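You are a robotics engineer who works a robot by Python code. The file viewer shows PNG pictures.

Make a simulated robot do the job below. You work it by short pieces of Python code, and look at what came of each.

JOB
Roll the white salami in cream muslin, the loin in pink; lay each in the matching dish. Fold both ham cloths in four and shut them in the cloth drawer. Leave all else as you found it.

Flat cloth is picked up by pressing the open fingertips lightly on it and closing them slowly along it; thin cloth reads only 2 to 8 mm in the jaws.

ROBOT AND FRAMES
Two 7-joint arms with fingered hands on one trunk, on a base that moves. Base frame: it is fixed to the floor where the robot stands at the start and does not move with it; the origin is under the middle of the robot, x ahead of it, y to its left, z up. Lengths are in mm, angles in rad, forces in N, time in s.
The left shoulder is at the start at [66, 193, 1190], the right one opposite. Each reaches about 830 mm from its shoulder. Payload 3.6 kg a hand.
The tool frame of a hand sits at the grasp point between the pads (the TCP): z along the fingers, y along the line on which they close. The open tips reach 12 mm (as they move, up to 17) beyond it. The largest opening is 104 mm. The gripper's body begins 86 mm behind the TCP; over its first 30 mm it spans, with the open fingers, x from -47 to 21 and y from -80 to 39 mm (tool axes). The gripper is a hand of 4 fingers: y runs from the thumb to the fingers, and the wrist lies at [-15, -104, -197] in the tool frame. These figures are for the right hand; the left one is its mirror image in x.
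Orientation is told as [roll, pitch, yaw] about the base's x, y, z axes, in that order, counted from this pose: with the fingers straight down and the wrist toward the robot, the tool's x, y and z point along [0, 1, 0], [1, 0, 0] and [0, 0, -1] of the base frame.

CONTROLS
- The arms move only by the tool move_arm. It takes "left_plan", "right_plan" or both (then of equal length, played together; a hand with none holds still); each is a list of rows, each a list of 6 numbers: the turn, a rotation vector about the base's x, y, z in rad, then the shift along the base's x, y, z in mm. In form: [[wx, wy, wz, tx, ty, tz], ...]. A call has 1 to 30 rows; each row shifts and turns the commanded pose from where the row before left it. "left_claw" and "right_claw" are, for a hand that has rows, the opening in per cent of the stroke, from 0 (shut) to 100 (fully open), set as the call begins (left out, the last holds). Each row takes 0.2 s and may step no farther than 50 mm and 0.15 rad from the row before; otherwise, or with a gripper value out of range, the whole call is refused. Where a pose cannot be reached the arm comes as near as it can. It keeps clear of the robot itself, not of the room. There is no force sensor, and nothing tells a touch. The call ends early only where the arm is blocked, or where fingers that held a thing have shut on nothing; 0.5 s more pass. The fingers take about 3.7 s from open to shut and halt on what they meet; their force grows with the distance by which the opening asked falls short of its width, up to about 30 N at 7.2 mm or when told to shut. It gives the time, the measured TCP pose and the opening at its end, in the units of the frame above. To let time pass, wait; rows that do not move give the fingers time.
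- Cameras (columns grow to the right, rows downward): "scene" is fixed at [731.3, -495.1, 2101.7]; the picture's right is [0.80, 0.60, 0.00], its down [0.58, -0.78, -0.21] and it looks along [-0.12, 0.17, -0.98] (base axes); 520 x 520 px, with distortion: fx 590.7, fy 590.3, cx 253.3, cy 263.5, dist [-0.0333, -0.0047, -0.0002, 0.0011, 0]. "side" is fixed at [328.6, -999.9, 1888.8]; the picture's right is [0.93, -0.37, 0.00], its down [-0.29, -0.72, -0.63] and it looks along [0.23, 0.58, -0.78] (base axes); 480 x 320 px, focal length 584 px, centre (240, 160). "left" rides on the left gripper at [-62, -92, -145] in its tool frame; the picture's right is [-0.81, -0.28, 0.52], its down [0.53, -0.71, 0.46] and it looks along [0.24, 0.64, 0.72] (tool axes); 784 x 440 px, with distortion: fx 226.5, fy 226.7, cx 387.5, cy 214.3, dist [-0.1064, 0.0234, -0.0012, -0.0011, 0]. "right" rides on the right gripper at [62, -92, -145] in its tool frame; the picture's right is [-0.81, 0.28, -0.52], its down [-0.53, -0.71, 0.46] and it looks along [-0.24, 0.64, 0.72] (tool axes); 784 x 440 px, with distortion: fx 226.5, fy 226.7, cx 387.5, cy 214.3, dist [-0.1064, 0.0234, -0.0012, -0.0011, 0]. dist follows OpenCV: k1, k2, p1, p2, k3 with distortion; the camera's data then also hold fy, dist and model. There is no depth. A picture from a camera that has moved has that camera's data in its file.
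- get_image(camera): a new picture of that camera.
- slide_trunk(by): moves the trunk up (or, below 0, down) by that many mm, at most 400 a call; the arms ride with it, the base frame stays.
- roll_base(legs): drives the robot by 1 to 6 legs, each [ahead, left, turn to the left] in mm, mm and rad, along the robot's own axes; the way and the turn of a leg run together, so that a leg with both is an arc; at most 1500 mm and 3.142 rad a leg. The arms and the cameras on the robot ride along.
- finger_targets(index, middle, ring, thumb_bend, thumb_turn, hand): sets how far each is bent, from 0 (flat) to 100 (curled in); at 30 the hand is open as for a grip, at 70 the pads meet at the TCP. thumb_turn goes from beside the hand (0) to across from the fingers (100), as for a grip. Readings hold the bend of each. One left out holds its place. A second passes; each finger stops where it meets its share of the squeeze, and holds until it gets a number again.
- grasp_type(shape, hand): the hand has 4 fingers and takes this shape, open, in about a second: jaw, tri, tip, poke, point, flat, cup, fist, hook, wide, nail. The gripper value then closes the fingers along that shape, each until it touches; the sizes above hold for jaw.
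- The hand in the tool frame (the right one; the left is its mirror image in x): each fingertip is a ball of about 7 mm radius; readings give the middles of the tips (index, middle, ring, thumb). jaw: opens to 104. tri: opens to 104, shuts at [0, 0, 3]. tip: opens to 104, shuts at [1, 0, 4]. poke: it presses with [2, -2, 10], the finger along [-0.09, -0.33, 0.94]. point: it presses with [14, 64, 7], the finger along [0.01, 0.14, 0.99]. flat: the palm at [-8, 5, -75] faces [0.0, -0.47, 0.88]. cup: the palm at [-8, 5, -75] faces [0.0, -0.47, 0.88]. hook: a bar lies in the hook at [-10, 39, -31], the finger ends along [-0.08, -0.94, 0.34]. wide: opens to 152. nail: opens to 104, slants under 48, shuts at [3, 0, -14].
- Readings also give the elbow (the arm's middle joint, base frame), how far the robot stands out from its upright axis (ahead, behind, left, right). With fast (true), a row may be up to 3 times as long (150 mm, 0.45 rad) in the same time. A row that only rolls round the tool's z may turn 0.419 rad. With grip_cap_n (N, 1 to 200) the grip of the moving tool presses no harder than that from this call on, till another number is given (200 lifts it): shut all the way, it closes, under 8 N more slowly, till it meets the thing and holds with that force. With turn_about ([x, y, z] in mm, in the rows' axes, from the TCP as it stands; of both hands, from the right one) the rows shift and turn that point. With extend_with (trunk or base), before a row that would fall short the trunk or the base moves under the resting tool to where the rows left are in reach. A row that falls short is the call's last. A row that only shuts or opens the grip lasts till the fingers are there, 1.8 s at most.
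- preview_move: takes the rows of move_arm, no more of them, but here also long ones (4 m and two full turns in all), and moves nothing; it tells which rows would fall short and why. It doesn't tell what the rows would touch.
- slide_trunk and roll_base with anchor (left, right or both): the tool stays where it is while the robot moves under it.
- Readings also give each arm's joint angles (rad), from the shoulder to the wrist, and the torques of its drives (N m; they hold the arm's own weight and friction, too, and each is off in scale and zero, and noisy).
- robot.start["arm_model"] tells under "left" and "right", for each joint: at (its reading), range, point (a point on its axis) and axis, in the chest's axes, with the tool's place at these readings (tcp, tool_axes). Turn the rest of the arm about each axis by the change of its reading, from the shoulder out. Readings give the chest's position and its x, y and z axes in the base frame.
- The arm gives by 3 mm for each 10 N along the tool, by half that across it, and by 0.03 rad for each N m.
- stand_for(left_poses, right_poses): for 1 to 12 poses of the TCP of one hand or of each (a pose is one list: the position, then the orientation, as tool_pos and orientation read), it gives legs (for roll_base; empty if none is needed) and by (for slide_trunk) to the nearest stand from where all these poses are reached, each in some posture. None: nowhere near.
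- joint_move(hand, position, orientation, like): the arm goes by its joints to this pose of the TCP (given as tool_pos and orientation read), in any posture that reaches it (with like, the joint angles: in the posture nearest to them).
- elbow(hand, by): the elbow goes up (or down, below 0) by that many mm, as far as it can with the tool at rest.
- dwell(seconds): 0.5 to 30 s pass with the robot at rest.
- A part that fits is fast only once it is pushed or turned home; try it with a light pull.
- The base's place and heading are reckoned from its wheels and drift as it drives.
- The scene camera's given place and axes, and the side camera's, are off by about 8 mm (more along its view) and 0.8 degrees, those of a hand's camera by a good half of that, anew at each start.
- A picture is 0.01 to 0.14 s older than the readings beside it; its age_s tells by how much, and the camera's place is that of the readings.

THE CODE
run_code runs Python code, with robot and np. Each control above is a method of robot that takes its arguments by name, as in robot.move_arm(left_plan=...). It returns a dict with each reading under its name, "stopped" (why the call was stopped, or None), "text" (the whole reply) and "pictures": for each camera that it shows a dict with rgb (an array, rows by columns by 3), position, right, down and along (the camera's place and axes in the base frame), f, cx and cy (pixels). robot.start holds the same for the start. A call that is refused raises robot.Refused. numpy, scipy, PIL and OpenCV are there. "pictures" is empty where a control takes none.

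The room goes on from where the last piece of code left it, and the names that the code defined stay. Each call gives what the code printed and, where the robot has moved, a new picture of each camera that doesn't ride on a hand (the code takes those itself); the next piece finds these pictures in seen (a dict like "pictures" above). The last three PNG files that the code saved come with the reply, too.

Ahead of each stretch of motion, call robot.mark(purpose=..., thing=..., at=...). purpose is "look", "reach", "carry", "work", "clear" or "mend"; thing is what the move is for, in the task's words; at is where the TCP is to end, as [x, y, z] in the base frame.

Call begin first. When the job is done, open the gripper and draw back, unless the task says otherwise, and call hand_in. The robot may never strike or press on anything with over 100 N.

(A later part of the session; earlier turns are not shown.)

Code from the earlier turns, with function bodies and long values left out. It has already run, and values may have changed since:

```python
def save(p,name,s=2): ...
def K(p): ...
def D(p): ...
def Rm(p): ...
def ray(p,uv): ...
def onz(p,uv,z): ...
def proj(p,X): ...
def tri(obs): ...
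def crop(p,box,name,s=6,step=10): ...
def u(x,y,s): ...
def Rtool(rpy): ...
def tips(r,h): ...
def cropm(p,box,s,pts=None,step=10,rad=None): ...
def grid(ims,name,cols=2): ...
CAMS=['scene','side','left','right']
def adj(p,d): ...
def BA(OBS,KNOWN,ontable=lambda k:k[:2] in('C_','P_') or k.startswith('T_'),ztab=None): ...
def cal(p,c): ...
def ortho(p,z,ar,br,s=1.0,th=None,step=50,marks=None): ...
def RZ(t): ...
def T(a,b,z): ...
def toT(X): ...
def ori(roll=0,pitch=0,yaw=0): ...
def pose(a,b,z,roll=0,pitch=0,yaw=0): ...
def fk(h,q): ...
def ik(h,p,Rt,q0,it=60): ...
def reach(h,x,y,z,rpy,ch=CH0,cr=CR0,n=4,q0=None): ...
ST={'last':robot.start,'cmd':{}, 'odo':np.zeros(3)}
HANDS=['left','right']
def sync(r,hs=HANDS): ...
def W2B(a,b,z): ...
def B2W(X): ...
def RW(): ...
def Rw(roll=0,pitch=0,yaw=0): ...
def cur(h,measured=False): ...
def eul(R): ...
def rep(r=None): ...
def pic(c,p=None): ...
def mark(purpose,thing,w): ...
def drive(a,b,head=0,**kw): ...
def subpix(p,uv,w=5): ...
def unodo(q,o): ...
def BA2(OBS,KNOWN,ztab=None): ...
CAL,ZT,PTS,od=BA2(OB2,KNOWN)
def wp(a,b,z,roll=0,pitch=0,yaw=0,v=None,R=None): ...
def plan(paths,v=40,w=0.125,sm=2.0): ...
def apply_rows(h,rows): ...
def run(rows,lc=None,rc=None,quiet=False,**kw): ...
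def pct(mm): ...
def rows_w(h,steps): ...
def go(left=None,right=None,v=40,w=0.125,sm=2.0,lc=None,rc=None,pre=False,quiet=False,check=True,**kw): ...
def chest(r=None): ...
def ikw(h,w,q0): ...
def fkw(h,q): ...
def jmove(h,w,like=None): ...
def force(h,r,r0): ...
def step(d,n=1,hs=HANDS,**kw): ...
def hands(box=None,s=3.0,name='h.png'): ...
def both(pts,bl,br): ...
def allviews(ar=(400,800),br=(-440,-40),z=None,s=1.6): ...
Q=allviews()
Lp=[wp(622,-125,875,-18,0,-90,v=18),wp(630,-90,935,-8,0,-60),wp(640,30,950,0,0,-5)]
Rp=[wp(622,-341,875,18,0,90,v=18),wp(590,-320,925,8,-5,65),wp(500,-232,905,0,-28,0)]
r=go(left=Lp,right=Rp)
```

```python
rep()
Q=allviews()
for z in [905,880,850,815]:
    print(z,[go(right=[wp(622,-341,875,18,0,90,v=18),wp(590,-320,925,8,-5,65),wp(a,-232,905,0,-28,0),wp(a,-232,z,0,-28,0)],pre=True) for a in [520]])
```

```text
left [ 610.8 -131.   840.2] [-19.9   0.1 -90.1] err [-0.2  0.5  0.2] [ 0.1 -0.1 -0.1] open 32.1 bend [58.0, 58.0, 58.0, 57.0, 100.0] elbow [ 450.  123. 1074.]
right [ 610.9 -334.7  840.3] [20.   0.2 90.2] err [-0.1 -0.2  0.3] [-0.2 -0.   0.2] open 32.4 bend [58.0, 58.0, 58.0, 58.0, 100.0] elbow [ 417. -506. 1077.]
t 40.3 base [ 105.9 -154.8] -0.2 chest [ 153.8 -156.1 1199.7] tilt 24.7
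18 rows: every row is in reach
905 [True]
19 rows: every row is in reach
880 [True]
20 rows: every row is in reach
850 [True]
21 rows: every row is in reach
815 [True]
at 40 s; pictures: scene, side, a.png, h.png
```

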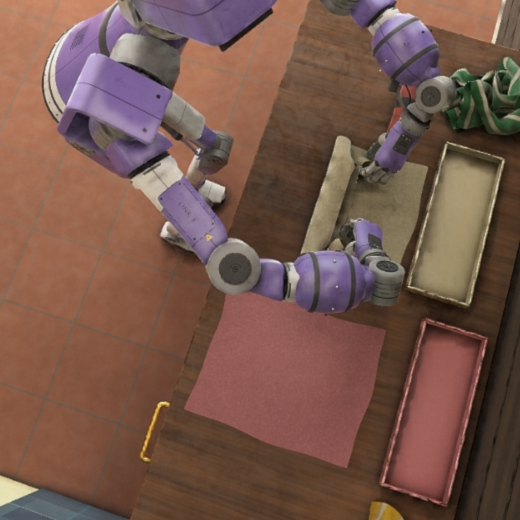

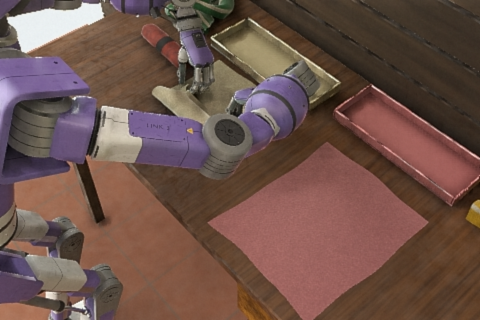

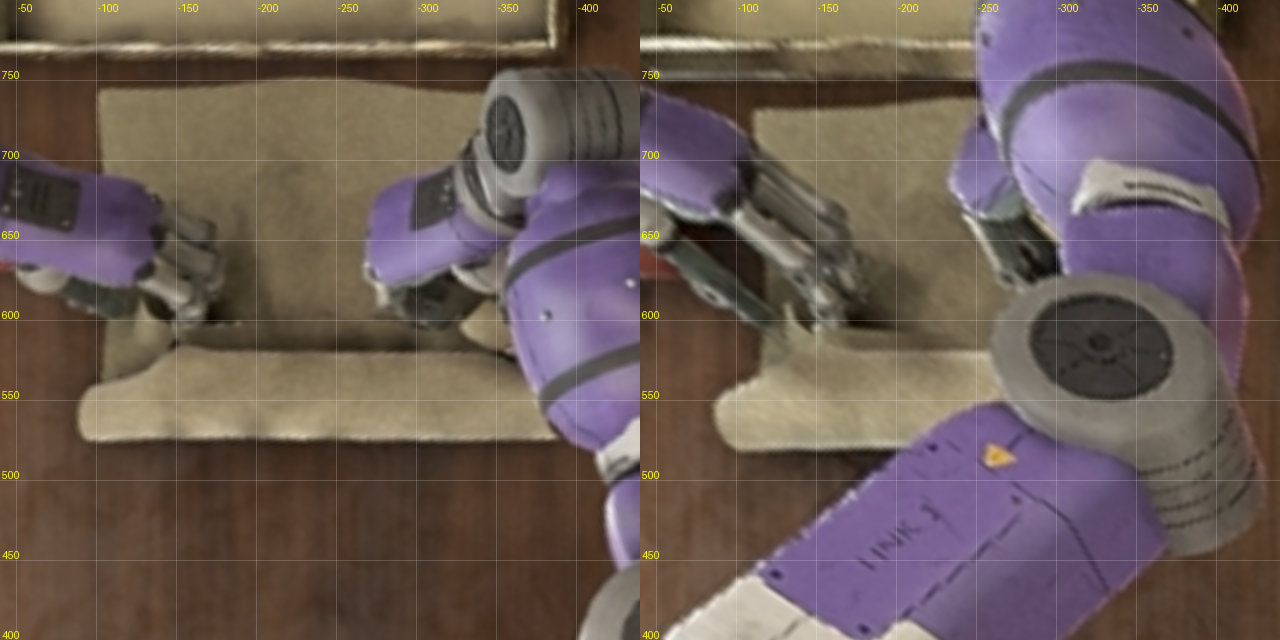

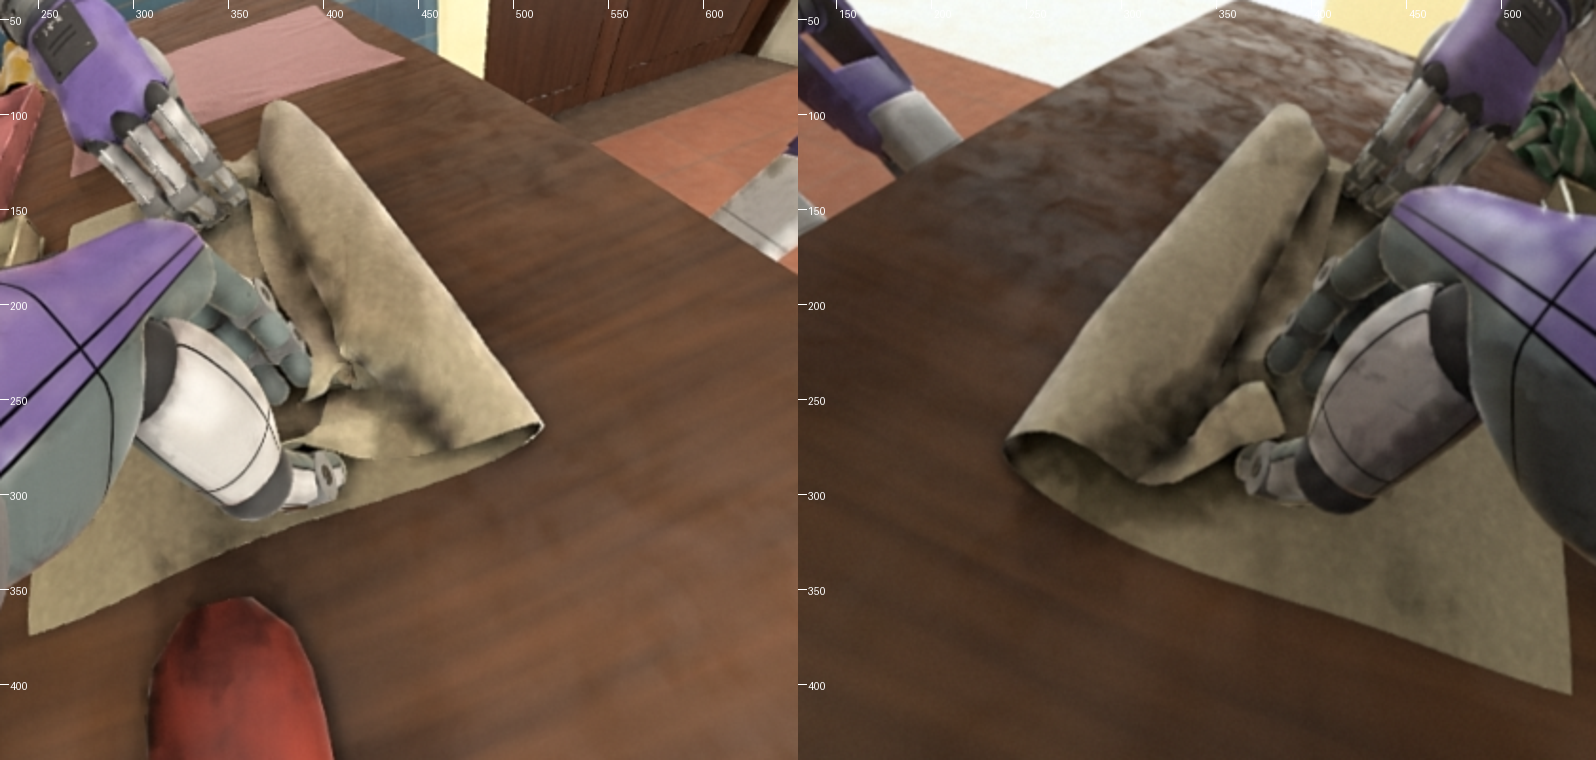

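```python
Rp=[wp(622,-341,875,18,0,90,v=18),wp(590,-320,925,8,-5,65),wp(520,-232,900,0,-28,0)]
r=go(left=Lp,right=Rp,lc=30)
print(r['right_joint angles'],r['left_joint angles'])
mark('reach','white salami in cream muslin',(480,-232,815))
r=robot.grasp_type(shape='flat',hand='right');ST['last']=r;rep(r);print(r['right_fingertips'])
def tipsw(h): 
    p,R=cur(h,True);return p+np.array(ST['last'][h+'_fingertips'])@R.T
print(tipsw('right'))
Q=allviews()
save(Q['left'],'left.png',2)
```

```text
left [640.1  30.9 950.2] [-0.2 -0.3 -5. ] err [0.1 0.9 0.2] [-0.2 -0.3  0. ] open 32.1 bend [58.0, 58.0, 58.0, 57.0, 100.0] elbow [ 359.  285. 1148.]
right [ 519.8 -232.8  899.9] [ -0.1 -28.2   0.1] err [-0.2 -0.8 -0.1] [-0.1 -0.2  0.1] open 32.1 bend [58.0, 58.0, 58.0, 58.0, 100.0] elbow [ 290. -527.  962.]
t 44.5 base [ 105.8 -154.9] -0.2 chest [ 153.8 -156.  1199. ] tilt 24.8
[0.902, 0.693, -1.236, 2.471, -0.459, -1.613, 1.258] [1.785, 1.007, -1.415, 2.028, 0.888, -1.204, 1.026]
left [640.4  30.6 950.3] [-0.1 -0.2 -5.1] err [0.4 0.6 0.3] [-0.1 -0.2 -0.1] open 32.1 bend [58.0, 58.0, 58.0, 57.0, 100.0] elbow [ 360.  284. 1148.]
right [ 520.1 -232.7  900. ] [ -0.2 -28.2   0.3] err [ 0.1 -0.7 -0. ] [-0.2 -0.2  0.2] open 96.1 bend [5.0, 3.0, 7.0, 34.0, 19.0] elbow [ 290. -527.  962.]
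t 45.4 base [ 105.9 -154.8] -0.2 chest [ 153.9 -155.9 1199. ] tilt 24.8
[[10.8, 92.4, -19.2], [-11.4, 103.2, -16.1], [-32.4, 89.9, -16.5], [46.1, 53.2, -46.0]]
[[ 592.5 -221.5  960.5]
 [ 603.5 -243.6  963. ]
 [ 591.7 -264.7  957.1]
 [ 545.1 -186.4  965.6]]
at 45 s; pictures: scene, side, a.png, h.png, left.png
```

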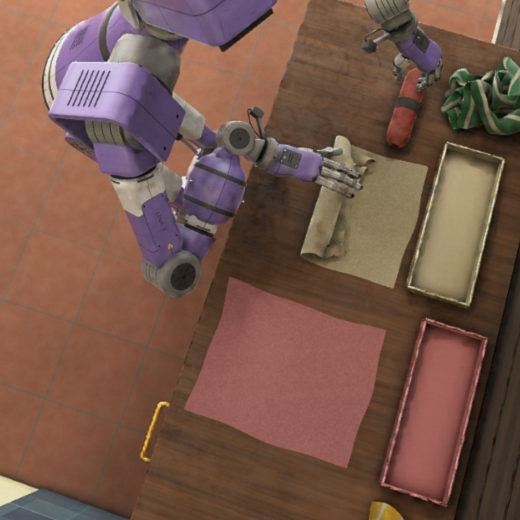

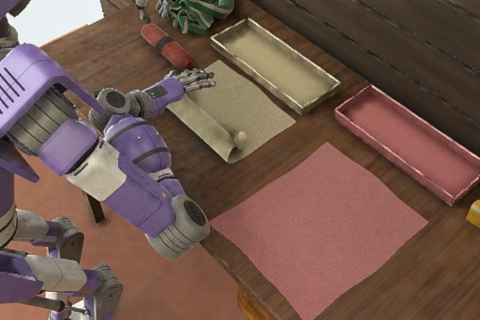

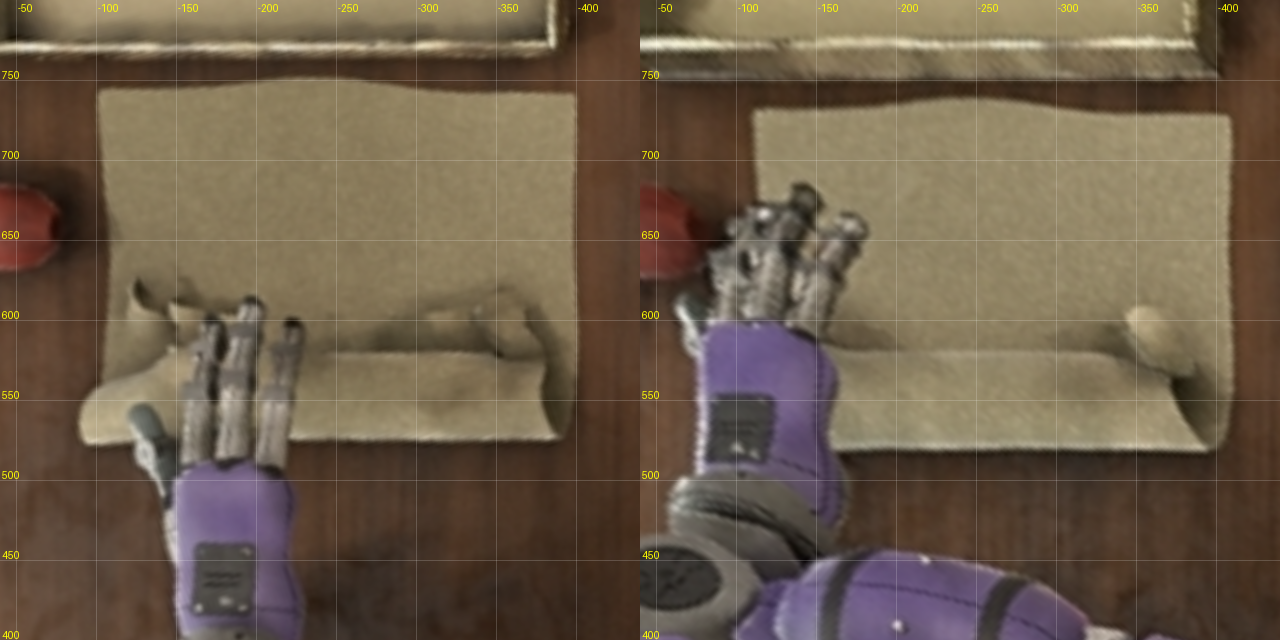

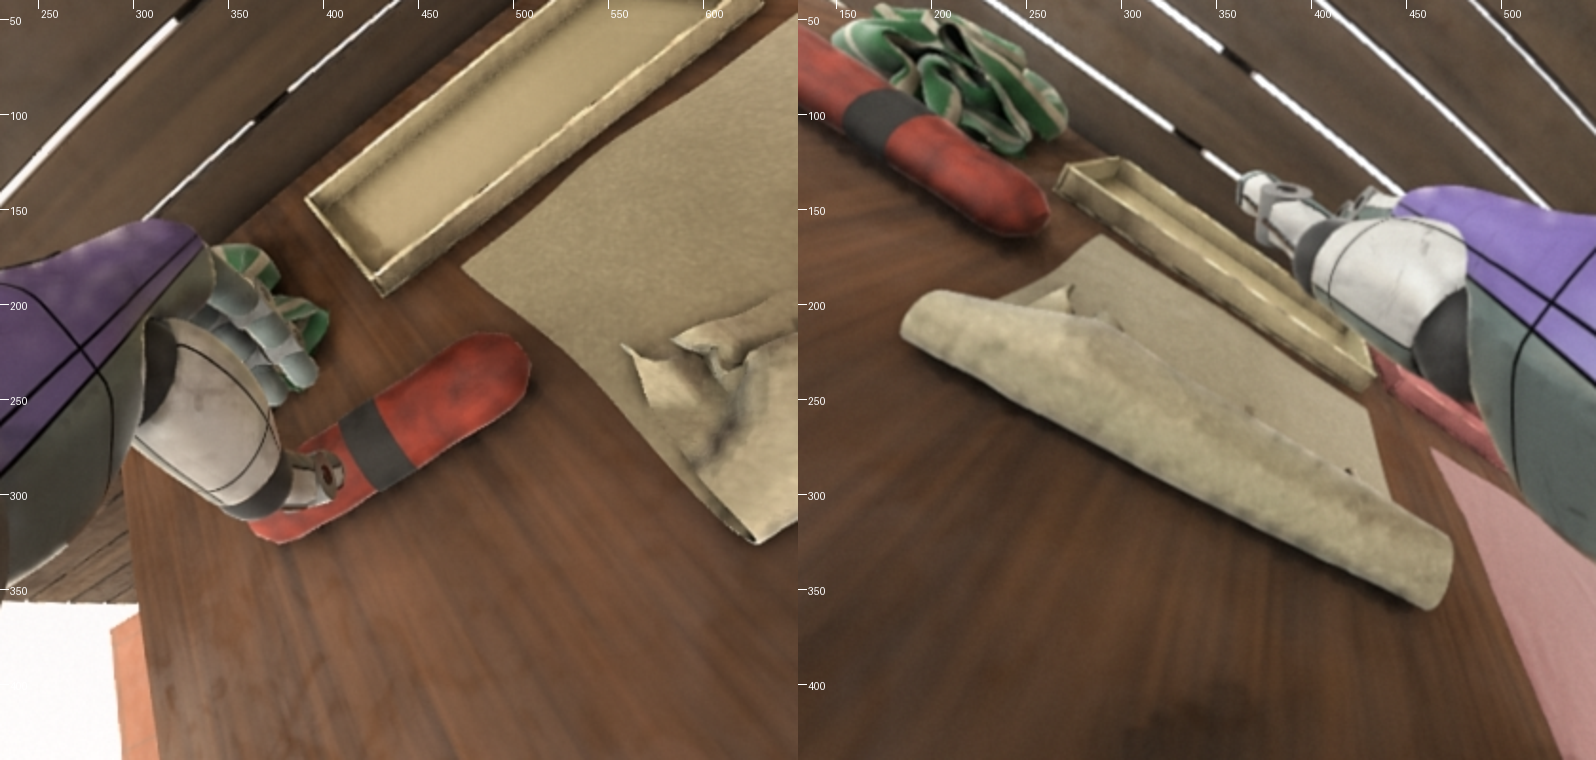

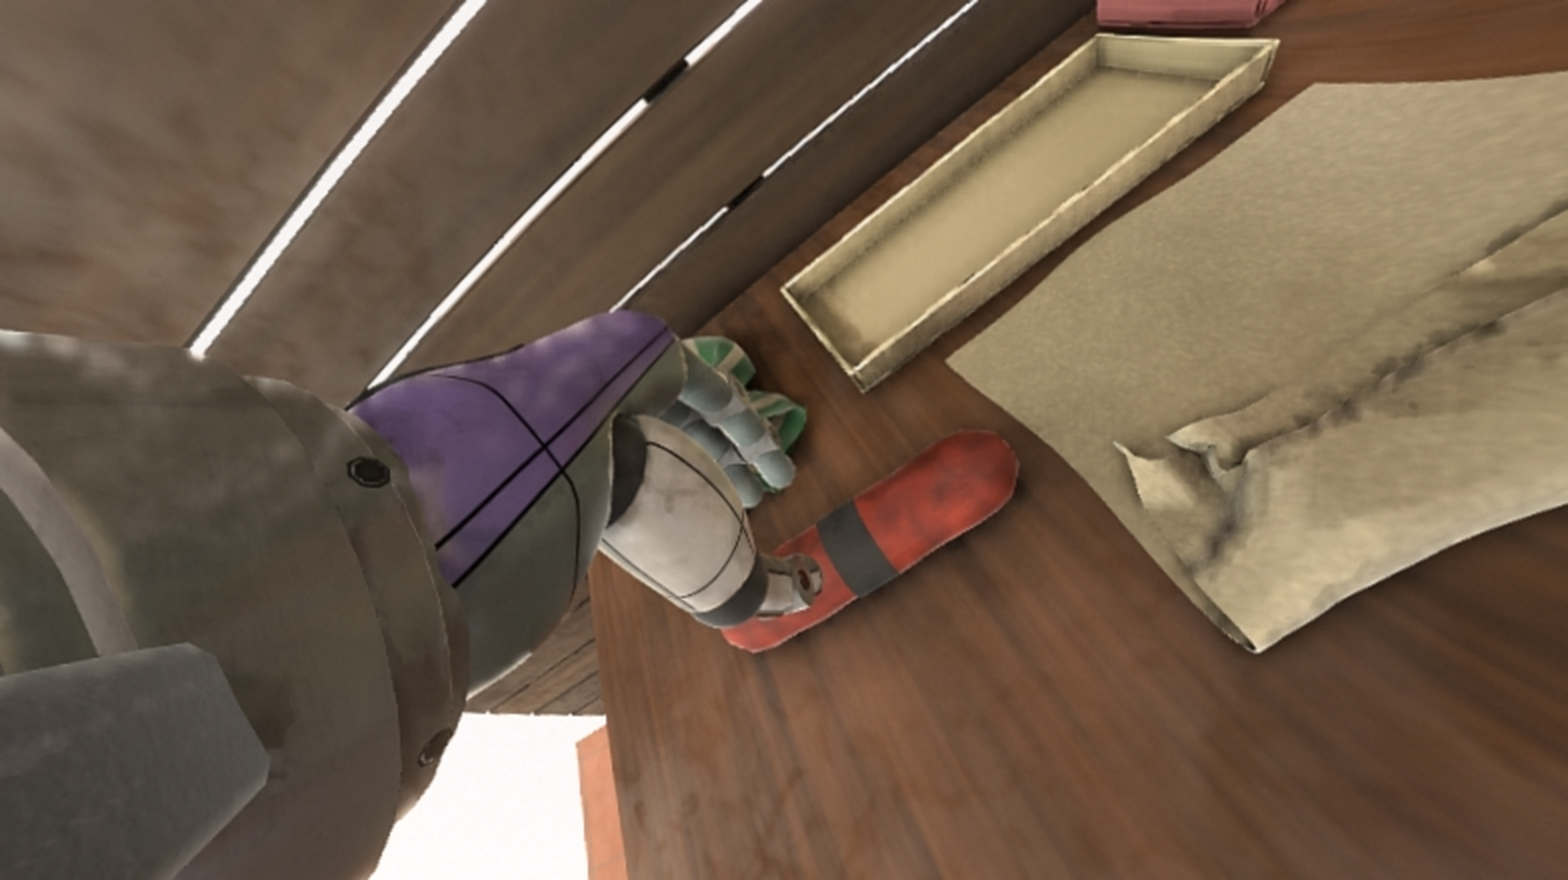

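```python
def armlow(h):
    P=fkw(h,ST['last'][h+'_joint angles'])[2];return 'elbow',P[3].round(),'wrist',P[5].round()
r0=go(right=[wp(492,-229,845,0,-31,0,v=30),wp(490,-229,823,0,-31,0,v=12)])
print(armlow('right'),r0['right_joint angles'],tipsw('right'))
r=step((0,0,-8),3,['right']);print(force('right',r,r0),r['right_fingertips'])
Q=allviews()
```

```text
left [640.3  30.6 950.3] [-0.1 -0.2 -5.1] err [0.3 0.6 0.3] [-0.1 -0.2 -0.1] open 32.1 bend [58.0, 58.0, 58.0, 57.0, 100.0] elbow [ 360.  284. 1148.]
right [ 490.6 -229.1  822.6] [  0.1 -30.9   0.2] err [ 0.6 -0.1 -0.4] [0.1 0.1 0.3] open 0.0 bend [0.0, 0.0, 0.0, 70.0, 0.0] elbow [ 249. -530.  946.]
t 47.1 base [ 105.8 -154.9] -0.2 chest [ 154.  -156.  1198.7] tilt 24.8
('elbow', array([ 249., -530.,  946.]), 'wrist', array([ 300., -245.,  938.])) [0.745, 0.707, -1.374, 2.293, -0.764, -1.464, 1.457] [[ 561.3 -217.   893.6]
 [ 572.  -240.4  892.3]
 [ 561.9 -262.4  893.6]
 [ 514.3 -188.3  892. ]]
left [640.3  30.6 950.3] [-0.1 -0.2 -5.1] err [0.3 0.6 0.3] [-0.1 -0.2 -0.1] open 32.1 bend [58.0, 58.0, 58.0, 57.0, 100.0] elbow [ 360.  284. 1148.]
right [ 490.8 -229.6  815.1] [  0.1 -30.9   0.2] err [ 0.8 -0.6  0.1] [0.1 0.1 0.3] open 0.0 bend [0.0, 0.0, 0.0, 70.0, 0.0] elbow [ 247. -530.  945.]
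t 48.0 base [ 105.8 -154.9] -0.2 chest [ 154.  -156.  1198.7] tilt 24.8
[-0.4 -1.3  0.4] [[11.9, 97.2, -24.6], [-11.6, 105.6, -18.1], [-33.5, 97.5, -24.5], [40.8, 56.1, -47.2]]
at 48 s; pictures: scene, side, a.png, h.png
```

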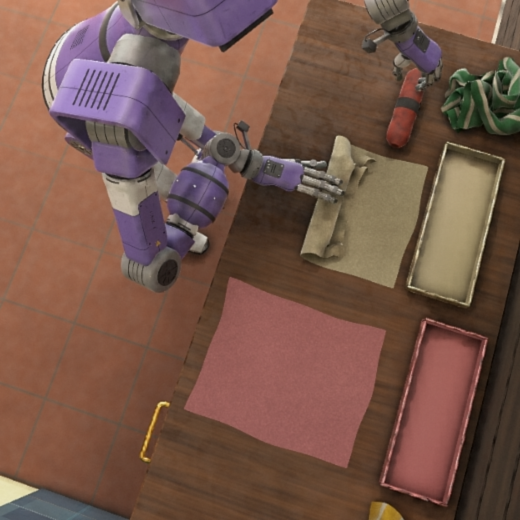

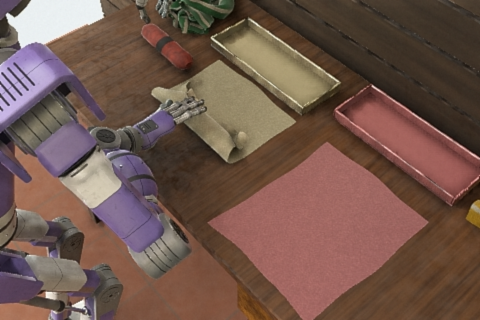

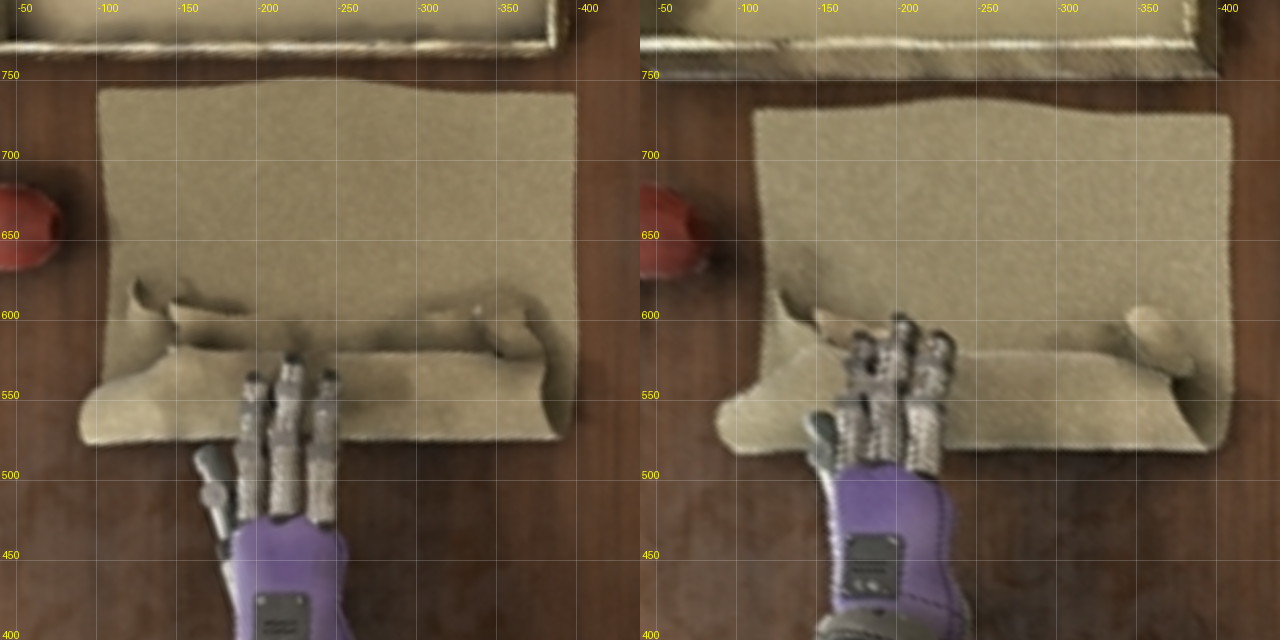

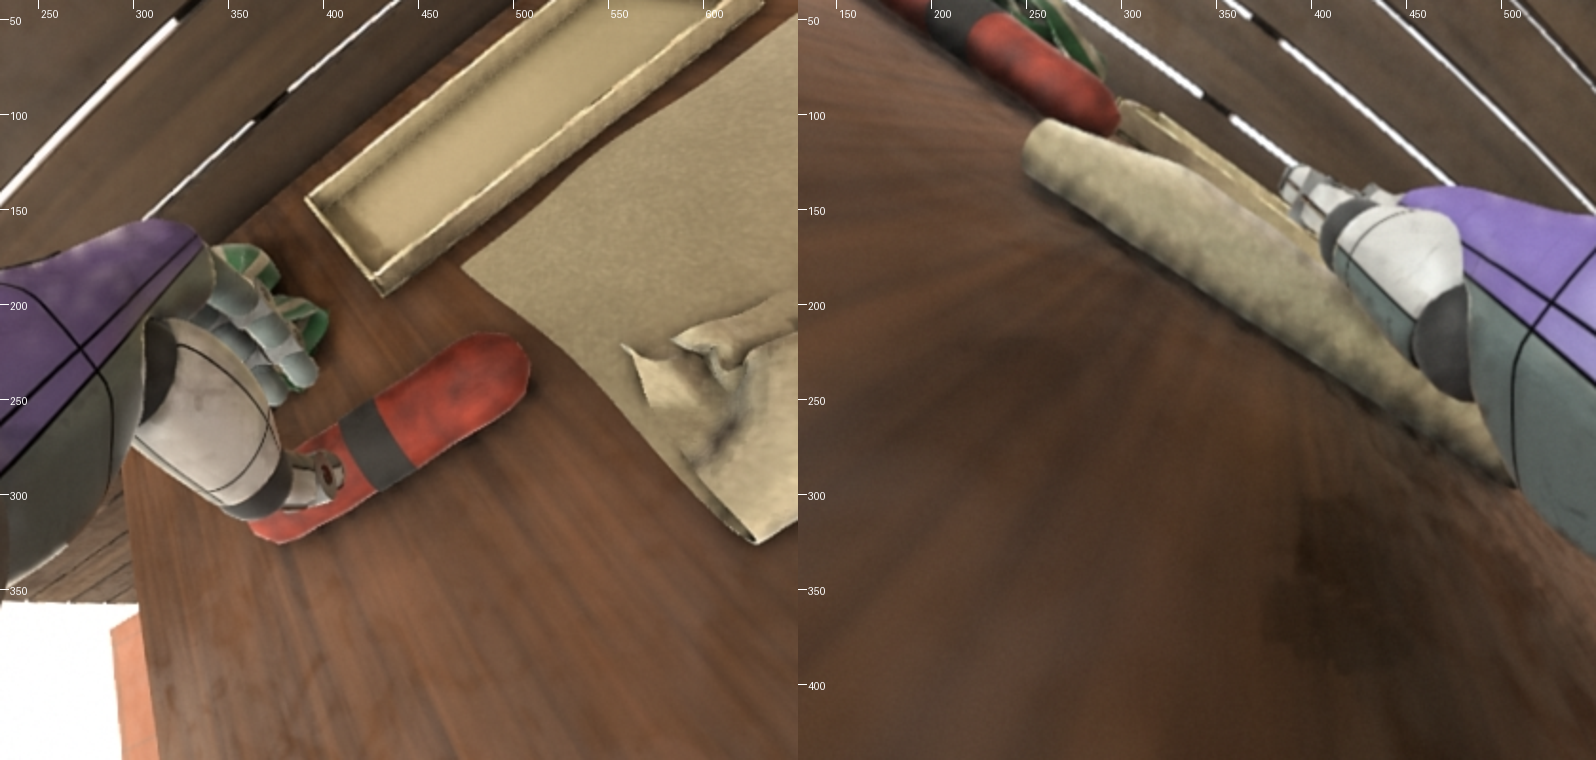

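```python
p,R=cur('right',True)
for uv in [(388,152),(405,185),(420,202),(440,222),(460,243),(480,252)]:
    o,d=ray(Q['right'],uv);o=toT(o);d=toT(d)
    print(uv,[(o+d*((p[1]+db-o[1])/d[1])-p).round().tolist() for db in (40,30,20,10)])
r=step((0,0,-10),3,['right']);print(force('right',r,r0),r['right_fingertips'],armlow('right'))
```

```text
(388, 152) [[26.0, 40.0, 58.0], [136.0, 30.0, 50.0], [246.0, 20.0, 41.0], [357.0, 10.0, 32.0]]
(405, 185) [[-80.0, 40.0, 62.0], [-38.0, 30.0, 56.0], [4.0, 20.0, 49.0], [45.0, 10.0, 43.0]]
(420, 202) [[-100.0, 40.0, 64.0], [-71.0, 30.0, 59.0], [-42.0, 20.0, 54.0], [-13.0, 10.0, 49.0]]
(440, 222) [[-113.0, 40.0, 66.0], [-92.0, 30.0, 62.0], [-72.0, 20.0, 58.0], [-52.0, 10.0, 54.0]]
(460, 243) [[-120.0, 40.0, 67.0], [-105.0, 30.0, 63.0], [-90.0, 20.0, 60.0], [-75.0, 10.0, 56.0]]
(480, 252) [[-124.0, 40.0, 68.0], [-112.0, 30.0, 65.0], [-99.0, 20.0, 63.0], [-86.0, 10.0, 60.0]]
left [640.3  30.6 950.3] [-0.1 -0.2 -5.1] err [0.3 0.6 0.3] [-0.1 -0.2 -0.1] open 32.1 bend [58.0, 58.0, 58.0, 57.0, 100.0] elbow [ 360.  284. 1148.]
right [ 491.  -229.5  805.1] [ -0.  -30.9   0.2] err [ 1.  -0.5  0.1] [-0.   0.1  0.2] open 0.0 bend [0.0, 0.0, 0.0, 70.0, 0.0] elbow [ 244. -529.  944.]
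t 48.9 base [ 105.8 -154.9] -0.2 chest [ 154.  -156.  1198.7] tilt 24.8
[-0.4 -1.5  0.4] [[11.9, 97.2, -24.6], [-11.6, 105.6, -18.1], [-33.5, 97.5, -24.5], [40.8, 56.1, -47.2]] ('elbow', array([ 245., -528.,  944.]), 'wrist', array([ 300., -245.,  921.]))
at 49 s; pictures: scene, side
```

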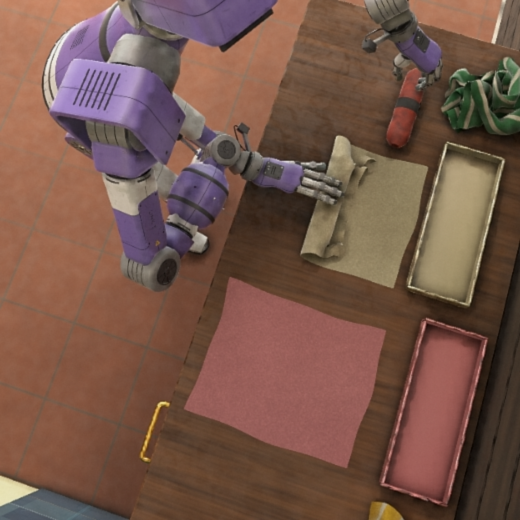

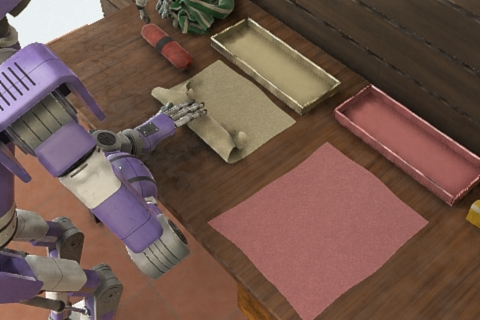

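```python
r=robot.finger_targets(thumb_bend=0,thumb_turn=0,hand='right');ST['last']=r;print(r['right_fingertips'],tipsw('right'))
r=step((0,0,-5),2,['right']);print(force('right',r,r0),r['right_fingertips'],armlow('right'))
Q=allviews()
```

```text
[[11.9, 97.2, -24.6], [-11.6, 105.6, -18.1], [-33.5, 97.5, -24.5], [103.8, -9.2, -70.7]] [[ 561.7 -217.2  876.3]
 [ 572.4 -240.6  875. ]
 [ 562.2 -262.6  876.3]
 [ 446.2 -125.9  861.4]]
left [640.3  30.6 950.3] [-0.1 -0.2 -5.1] err [0.3 0.6 0.3] [-0.1 -0.2 -0.1] open 32.1 bend [58.0, 58.0, 58.0, 57.0, 100.0] elbow [ 360.  284. 1148.]
right [ 490.6 -228.7  800.6] [  0.1 -30.9   0.2] err [0.6 0.3 0.6] [0.1 0.1 0.3] open 168.2 bend [0.0, 0.0, 0.0, 0.0, 4.0] elbow [ 243. -527.  943.]
t 50.9 base [ 105.8 -154.9] -0.2 chest [ 154.  -156.  1198.7] tilt 24.8
[-0.2 -0.2  0.6] [[11.9, 97.2, -24.6], [-11.6, 105.6, -18.1], [-33.5, 97.5, -24.5], [107.2, -46.3, -89.1]] ('elbow', array([ 244., -527.,  943.]), 'wrist', array([ 300., -245.,  916.]))
at 51 s; pictures: scene, side, a.png, h.png
```

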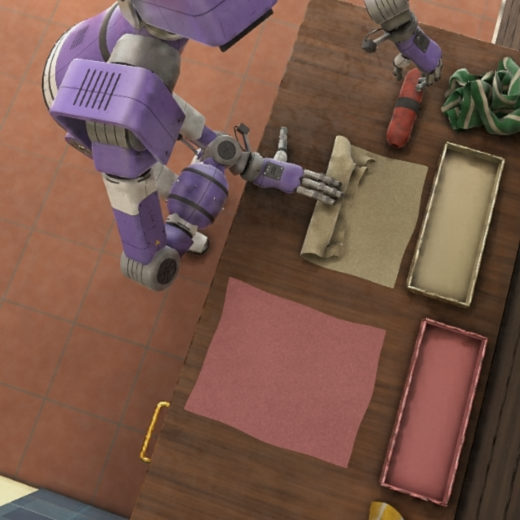

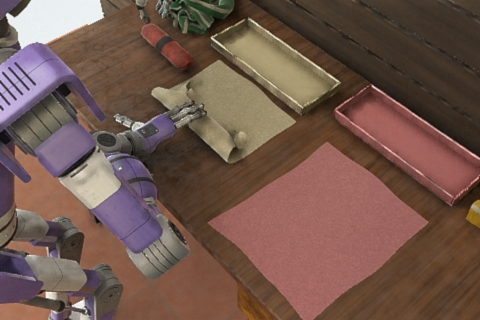

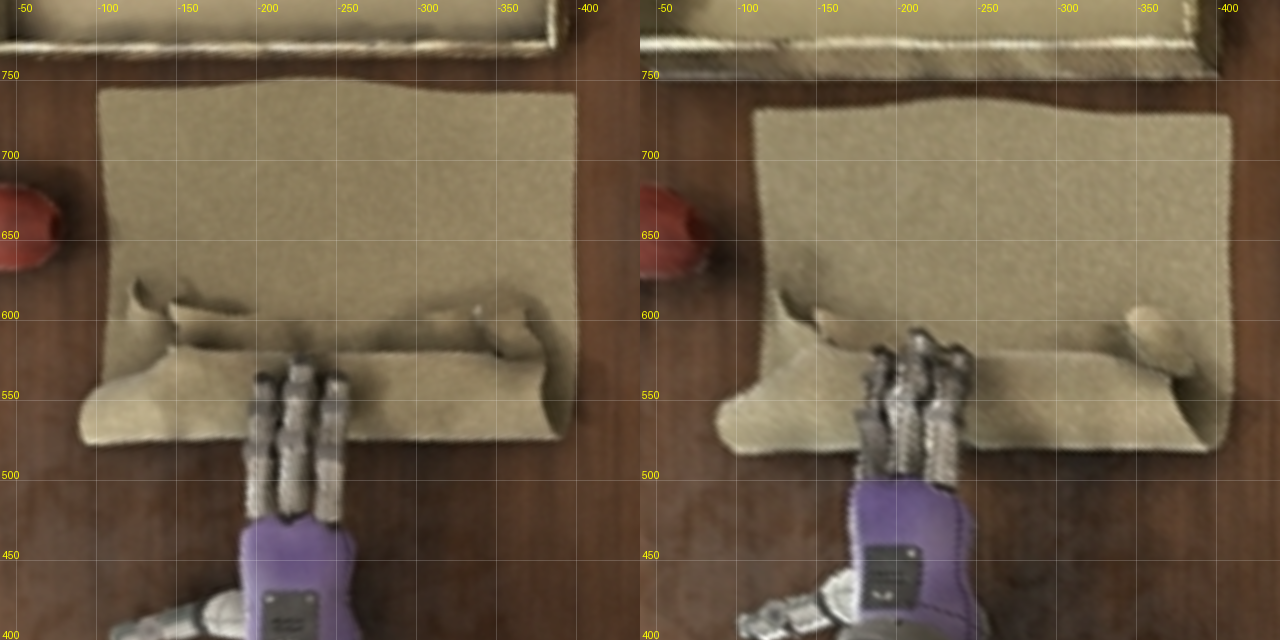

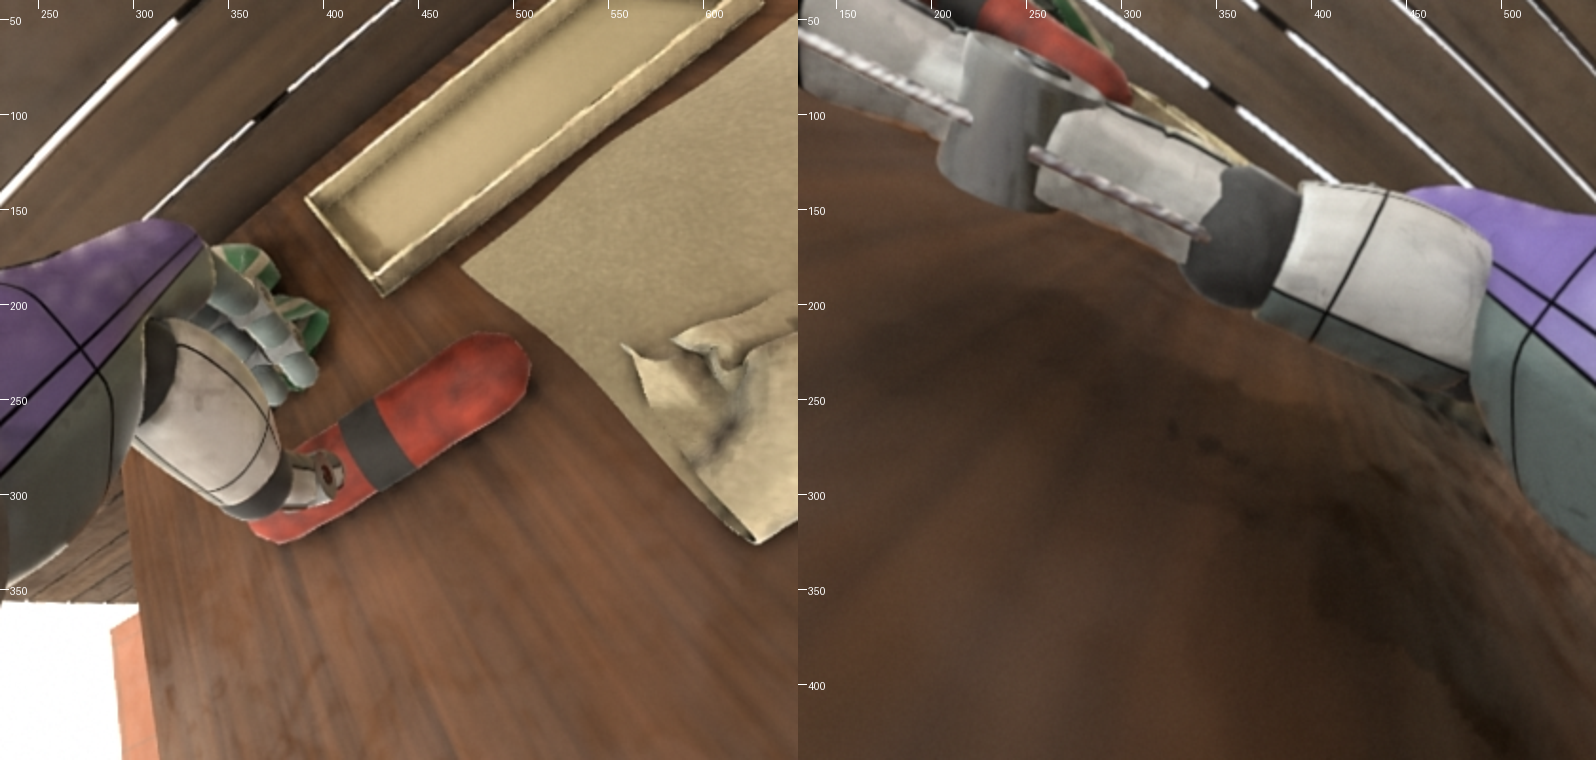

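```python
r=step((0,0,-4),1,['right']);print(force('right',r,r0),r['right_fingertips'],armlow('right'),r['right_joint torques'],r0['right_joint torques'])
```

```text
left [640.4  30.7 950.1] [-0.1 -0.2 -5.1] err [0.4 0.7 0.1] [-0.1 -0.2 -0.1] open 32.1 bend [58.0, 58.0, 58.0, 57.0, 100.0] elbow [ 360.  284. 1148.]
right [ 490.7 -229.2  795.7] [ -0.  -30.9   0.2] err [ 0.7 -0.2 -0.3] [-0.   0.1  0.2] open 168.5 bend [0.0, 0.0, 0.0, 0.0, 1.0] elbow [ 246. -527.  944.]
t 51.6 base [ 105.9 -154.8] -0.2 chest [ 154.  -156.  1199.1] tilt 24.8
[ 0.3 -0.3  0.1] [[11.9, 97.2, -24.6], [-11.6, 105.6, -18.1], [-33.5, 97.5, -24.5], [106.9, -45.9, -89.9]] ('elbow', array([ 246., -527.,  944.]), 'wrist', array([ 300., -245.,  911.])) [4.96, 2.26, 2.96, 4.94, -1.04, 0.23, 0.15] [5.09, 2.46, 3.14, 4.9, -1.0, 0.24, 0.09]
at 52 s; pictures: scene, side
```

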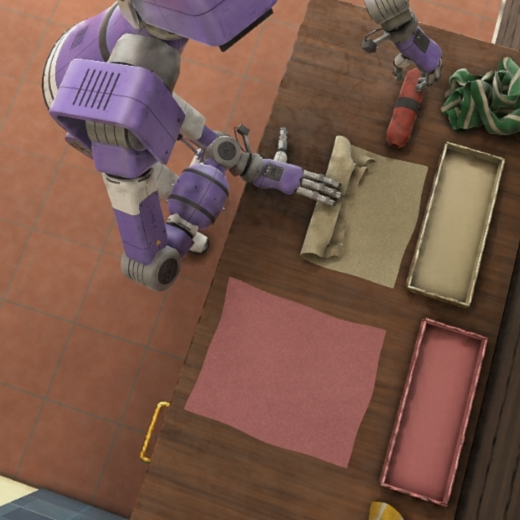

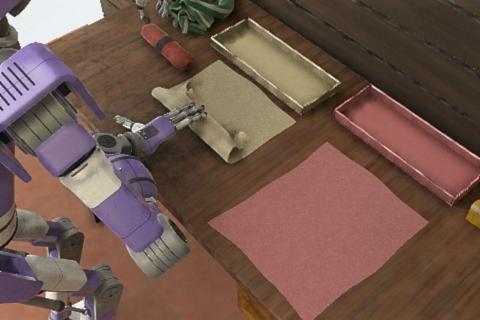

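```python
r=step((0,0,-4),1,['right']);print(force('right',r,r0),r['right_fingertips'],armlow('right'),r['right_joint torques'])
Q={c:pic(c) for c in CAMS}
save(Q['left'],'left.png',2)
cropm(Q['side'],(100,60,300,190),7).save('a.png')
```

```text
left [640.3  30.5 950.3] [-0.1 -0.2 -5.1] err [0.3 0.5 0.3] [-0.1 -0.2 -0.1] open 32.1 bend [58.0, 58.0, 58.0, 57.0, 100.0] elbow [ 360.  284. 1148.]
right [ 491.  -229.2  792.9] [  0.1 -31.2   0.2] err [ 1.  -0.2  0.9] [ 0.1 -0.2  0.3] open 169.0 bend [0.0, 0.0, 0.0, 0.0, 1.0] elbow [ 245. -527.  943.]
t 52.1 base [ 105.8 -154.9] -0.2 chest [ 153.8 -156.  1199.1] tilt 24.8
[ 0.4 -1.7  3.4] [[12.3, 98.2, -26.5], [-11.6, 105.6, -18.1], [-33.2, 99.0, -25.3], [106.9, -45.9, -89.9]] ('elbow', array([ 245., -527.,  943.]), 'wrist', array([ 300., -245.,  908.])) [3.74, 1.74, 1.98, 4.19, -0.48, 0.15, 0.12]
at 52 s; pictures: scene, side, left.png, a.png
```

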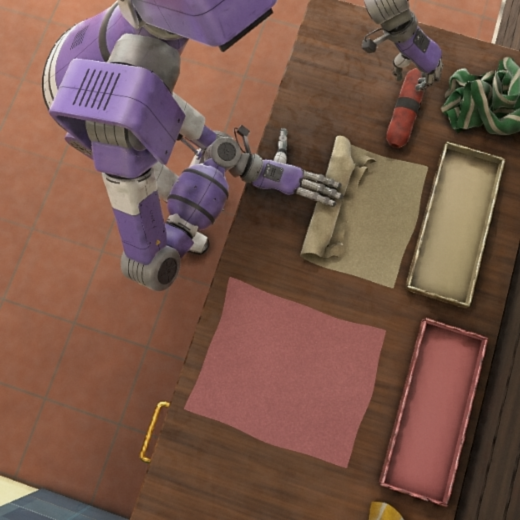

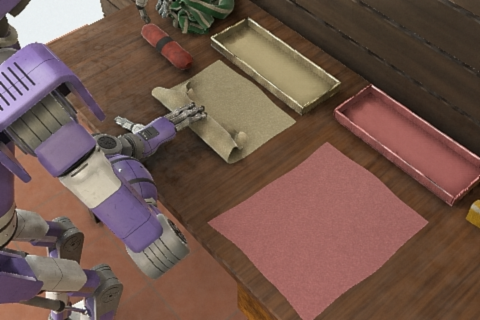

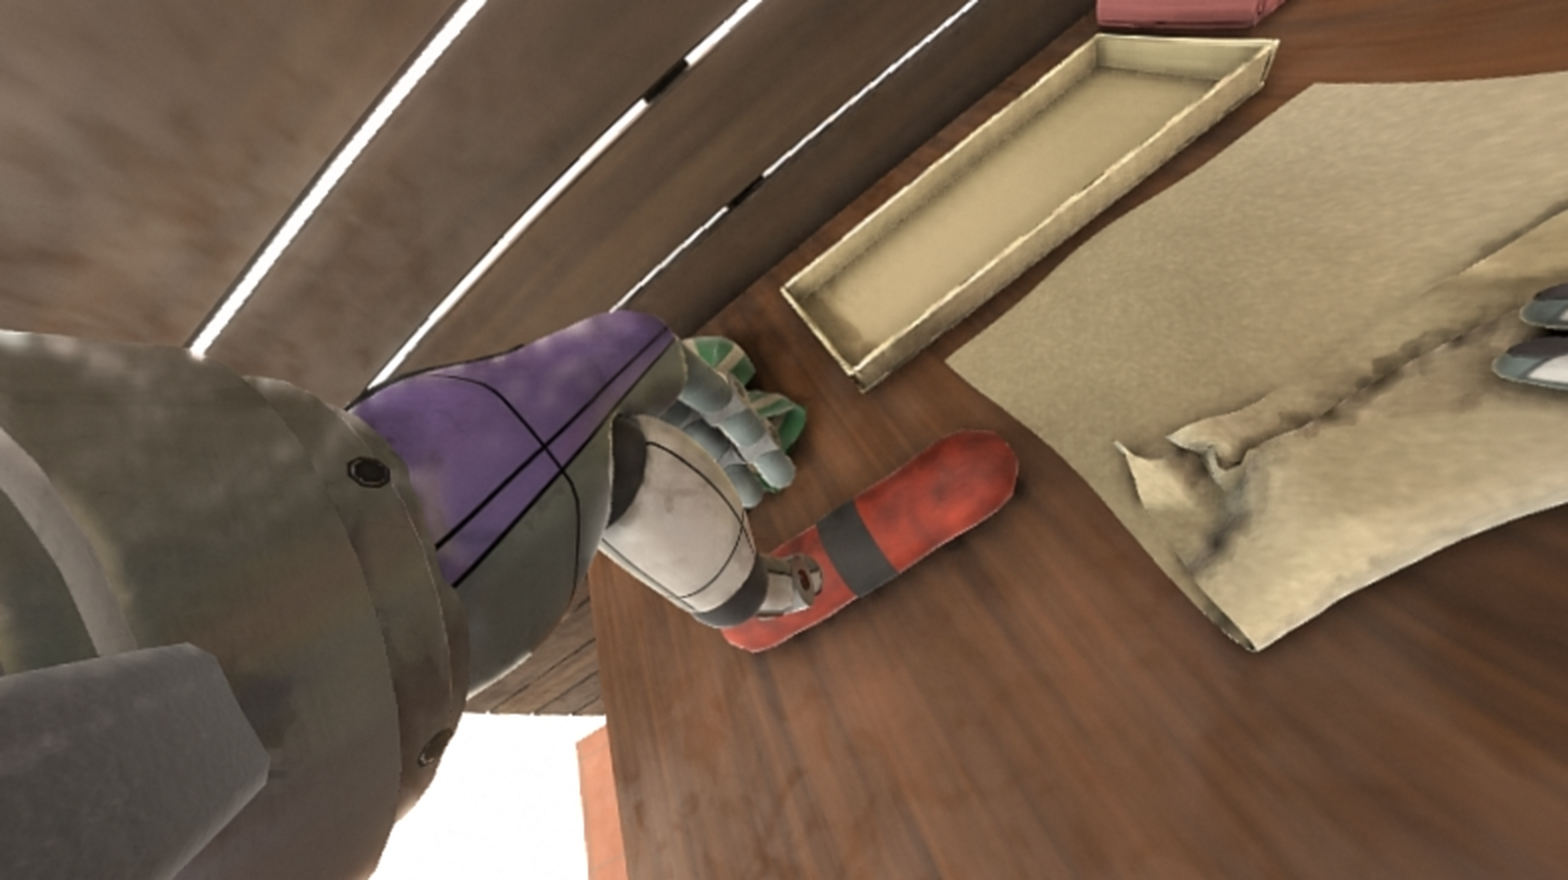

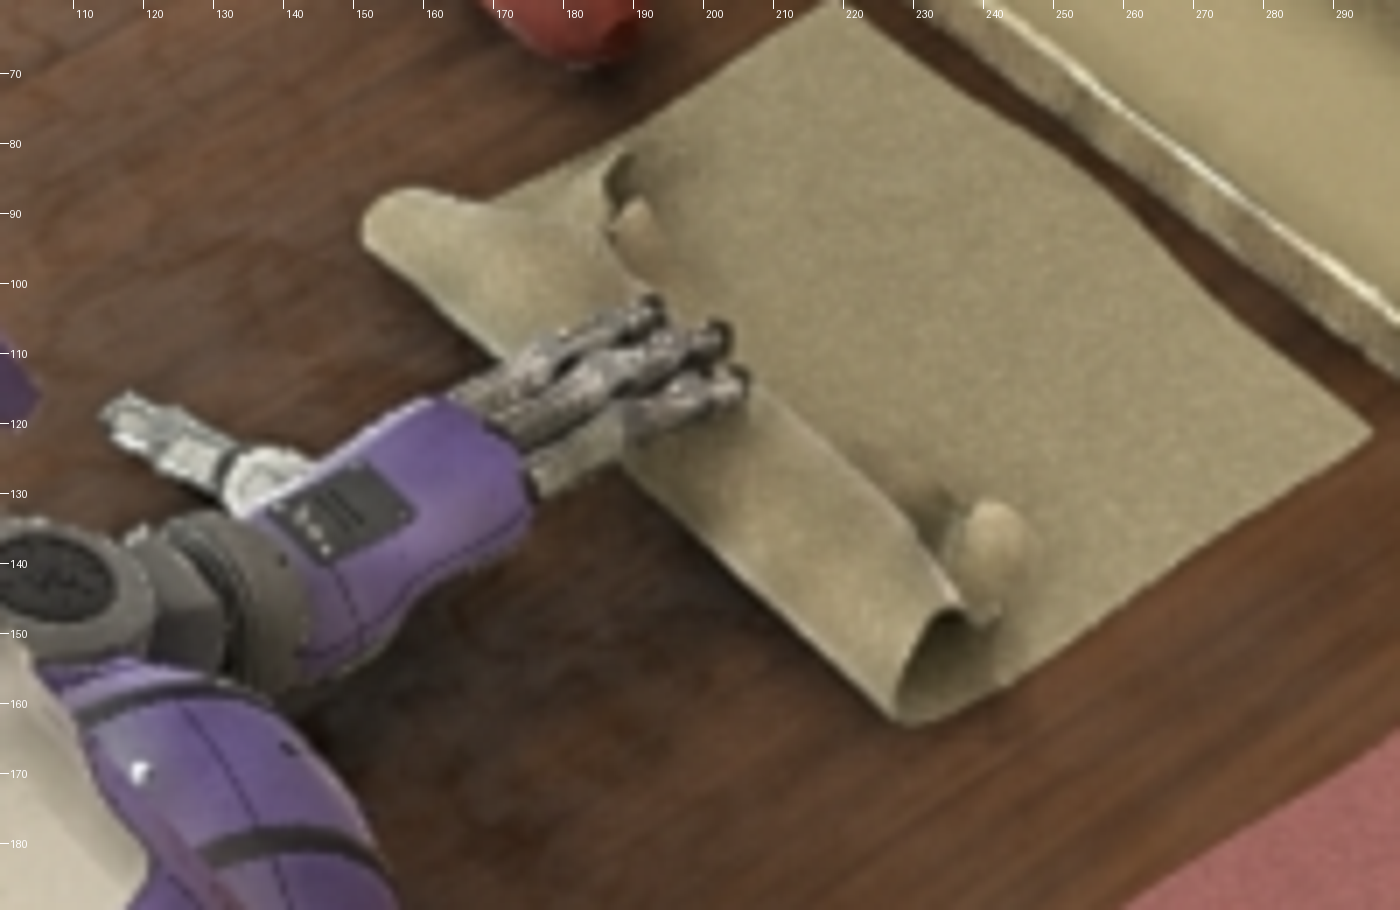

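```python
def rollpath(A,B,t0,t1,n):
    t=np.linspace(0,np.pi*2,1441);hh=np.sqrt(A*A*np.sin(t)**2+B*B*np.cos(t)**2)
    s=np.r_[0,np.cumsum((hh[1:]+hh[:-1])*np.diff(t))]   # hand travel = integral of 2h dθ
    f=np.linspace(0,1,n+1);f=0.6*f+0.4*(f*f*(3-2*f))
    tt=np.radians(t0+(t1-t0)*f)
    return np.diff(np.interp(tt,t,s)),np.diff(np.interp(tt,t,2*hh))
mark('work','white salami in cream muslin',(630,-229,793))
da,dz=rollpath(25,19,0,90,8);dz[0]-=1.0
r=run({'right':rows_w('right',[(x,0,z) for x,z in zip(da,dz)])});print(force('right',r,r0),r['right_fingertips'],armlow('right'))
Q=allviews();save(Q['left'],'left.png',2)
```

```text
left [640.3  30.6 950.3] [-0.1 -0.2 -5.1] err [0.3 0.6 0.3] [-0.1 -0.2 -0.1] open 32.1 bend [58.0, 58.0, 58.0, 57.0, 100.0] elbow [ 360.  284. 1148.]
right [ 560.  -229.5  803.4] [ -0.  -30.9   0.2] err [ 0.6 -0.5  0.4] [-0.   0.1  0.2] open 168.2 bend [0.0, 0.0, 0.0, 0.0, 1.0] elbow [ 280. -519.  951.]
t 54.3 base [ 105.9 -154.8] -0.2 chest [ 153.9 -155.9 1199.2] tilt 24.8
[-5.6 -1.8  0.3] [[13.1, 95.6, -25.5], [-11.6, 105.6, -18.1], [-33.2, 97.5, -24.1], [106.9, -45.9, -89.9]] ('elbow', array([ 280., -519.,  951.]), 'wrist', array([ 369., -245.,  919.]))
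at 54 s; pictures: scene, side, a.png, h.png, left.png
```

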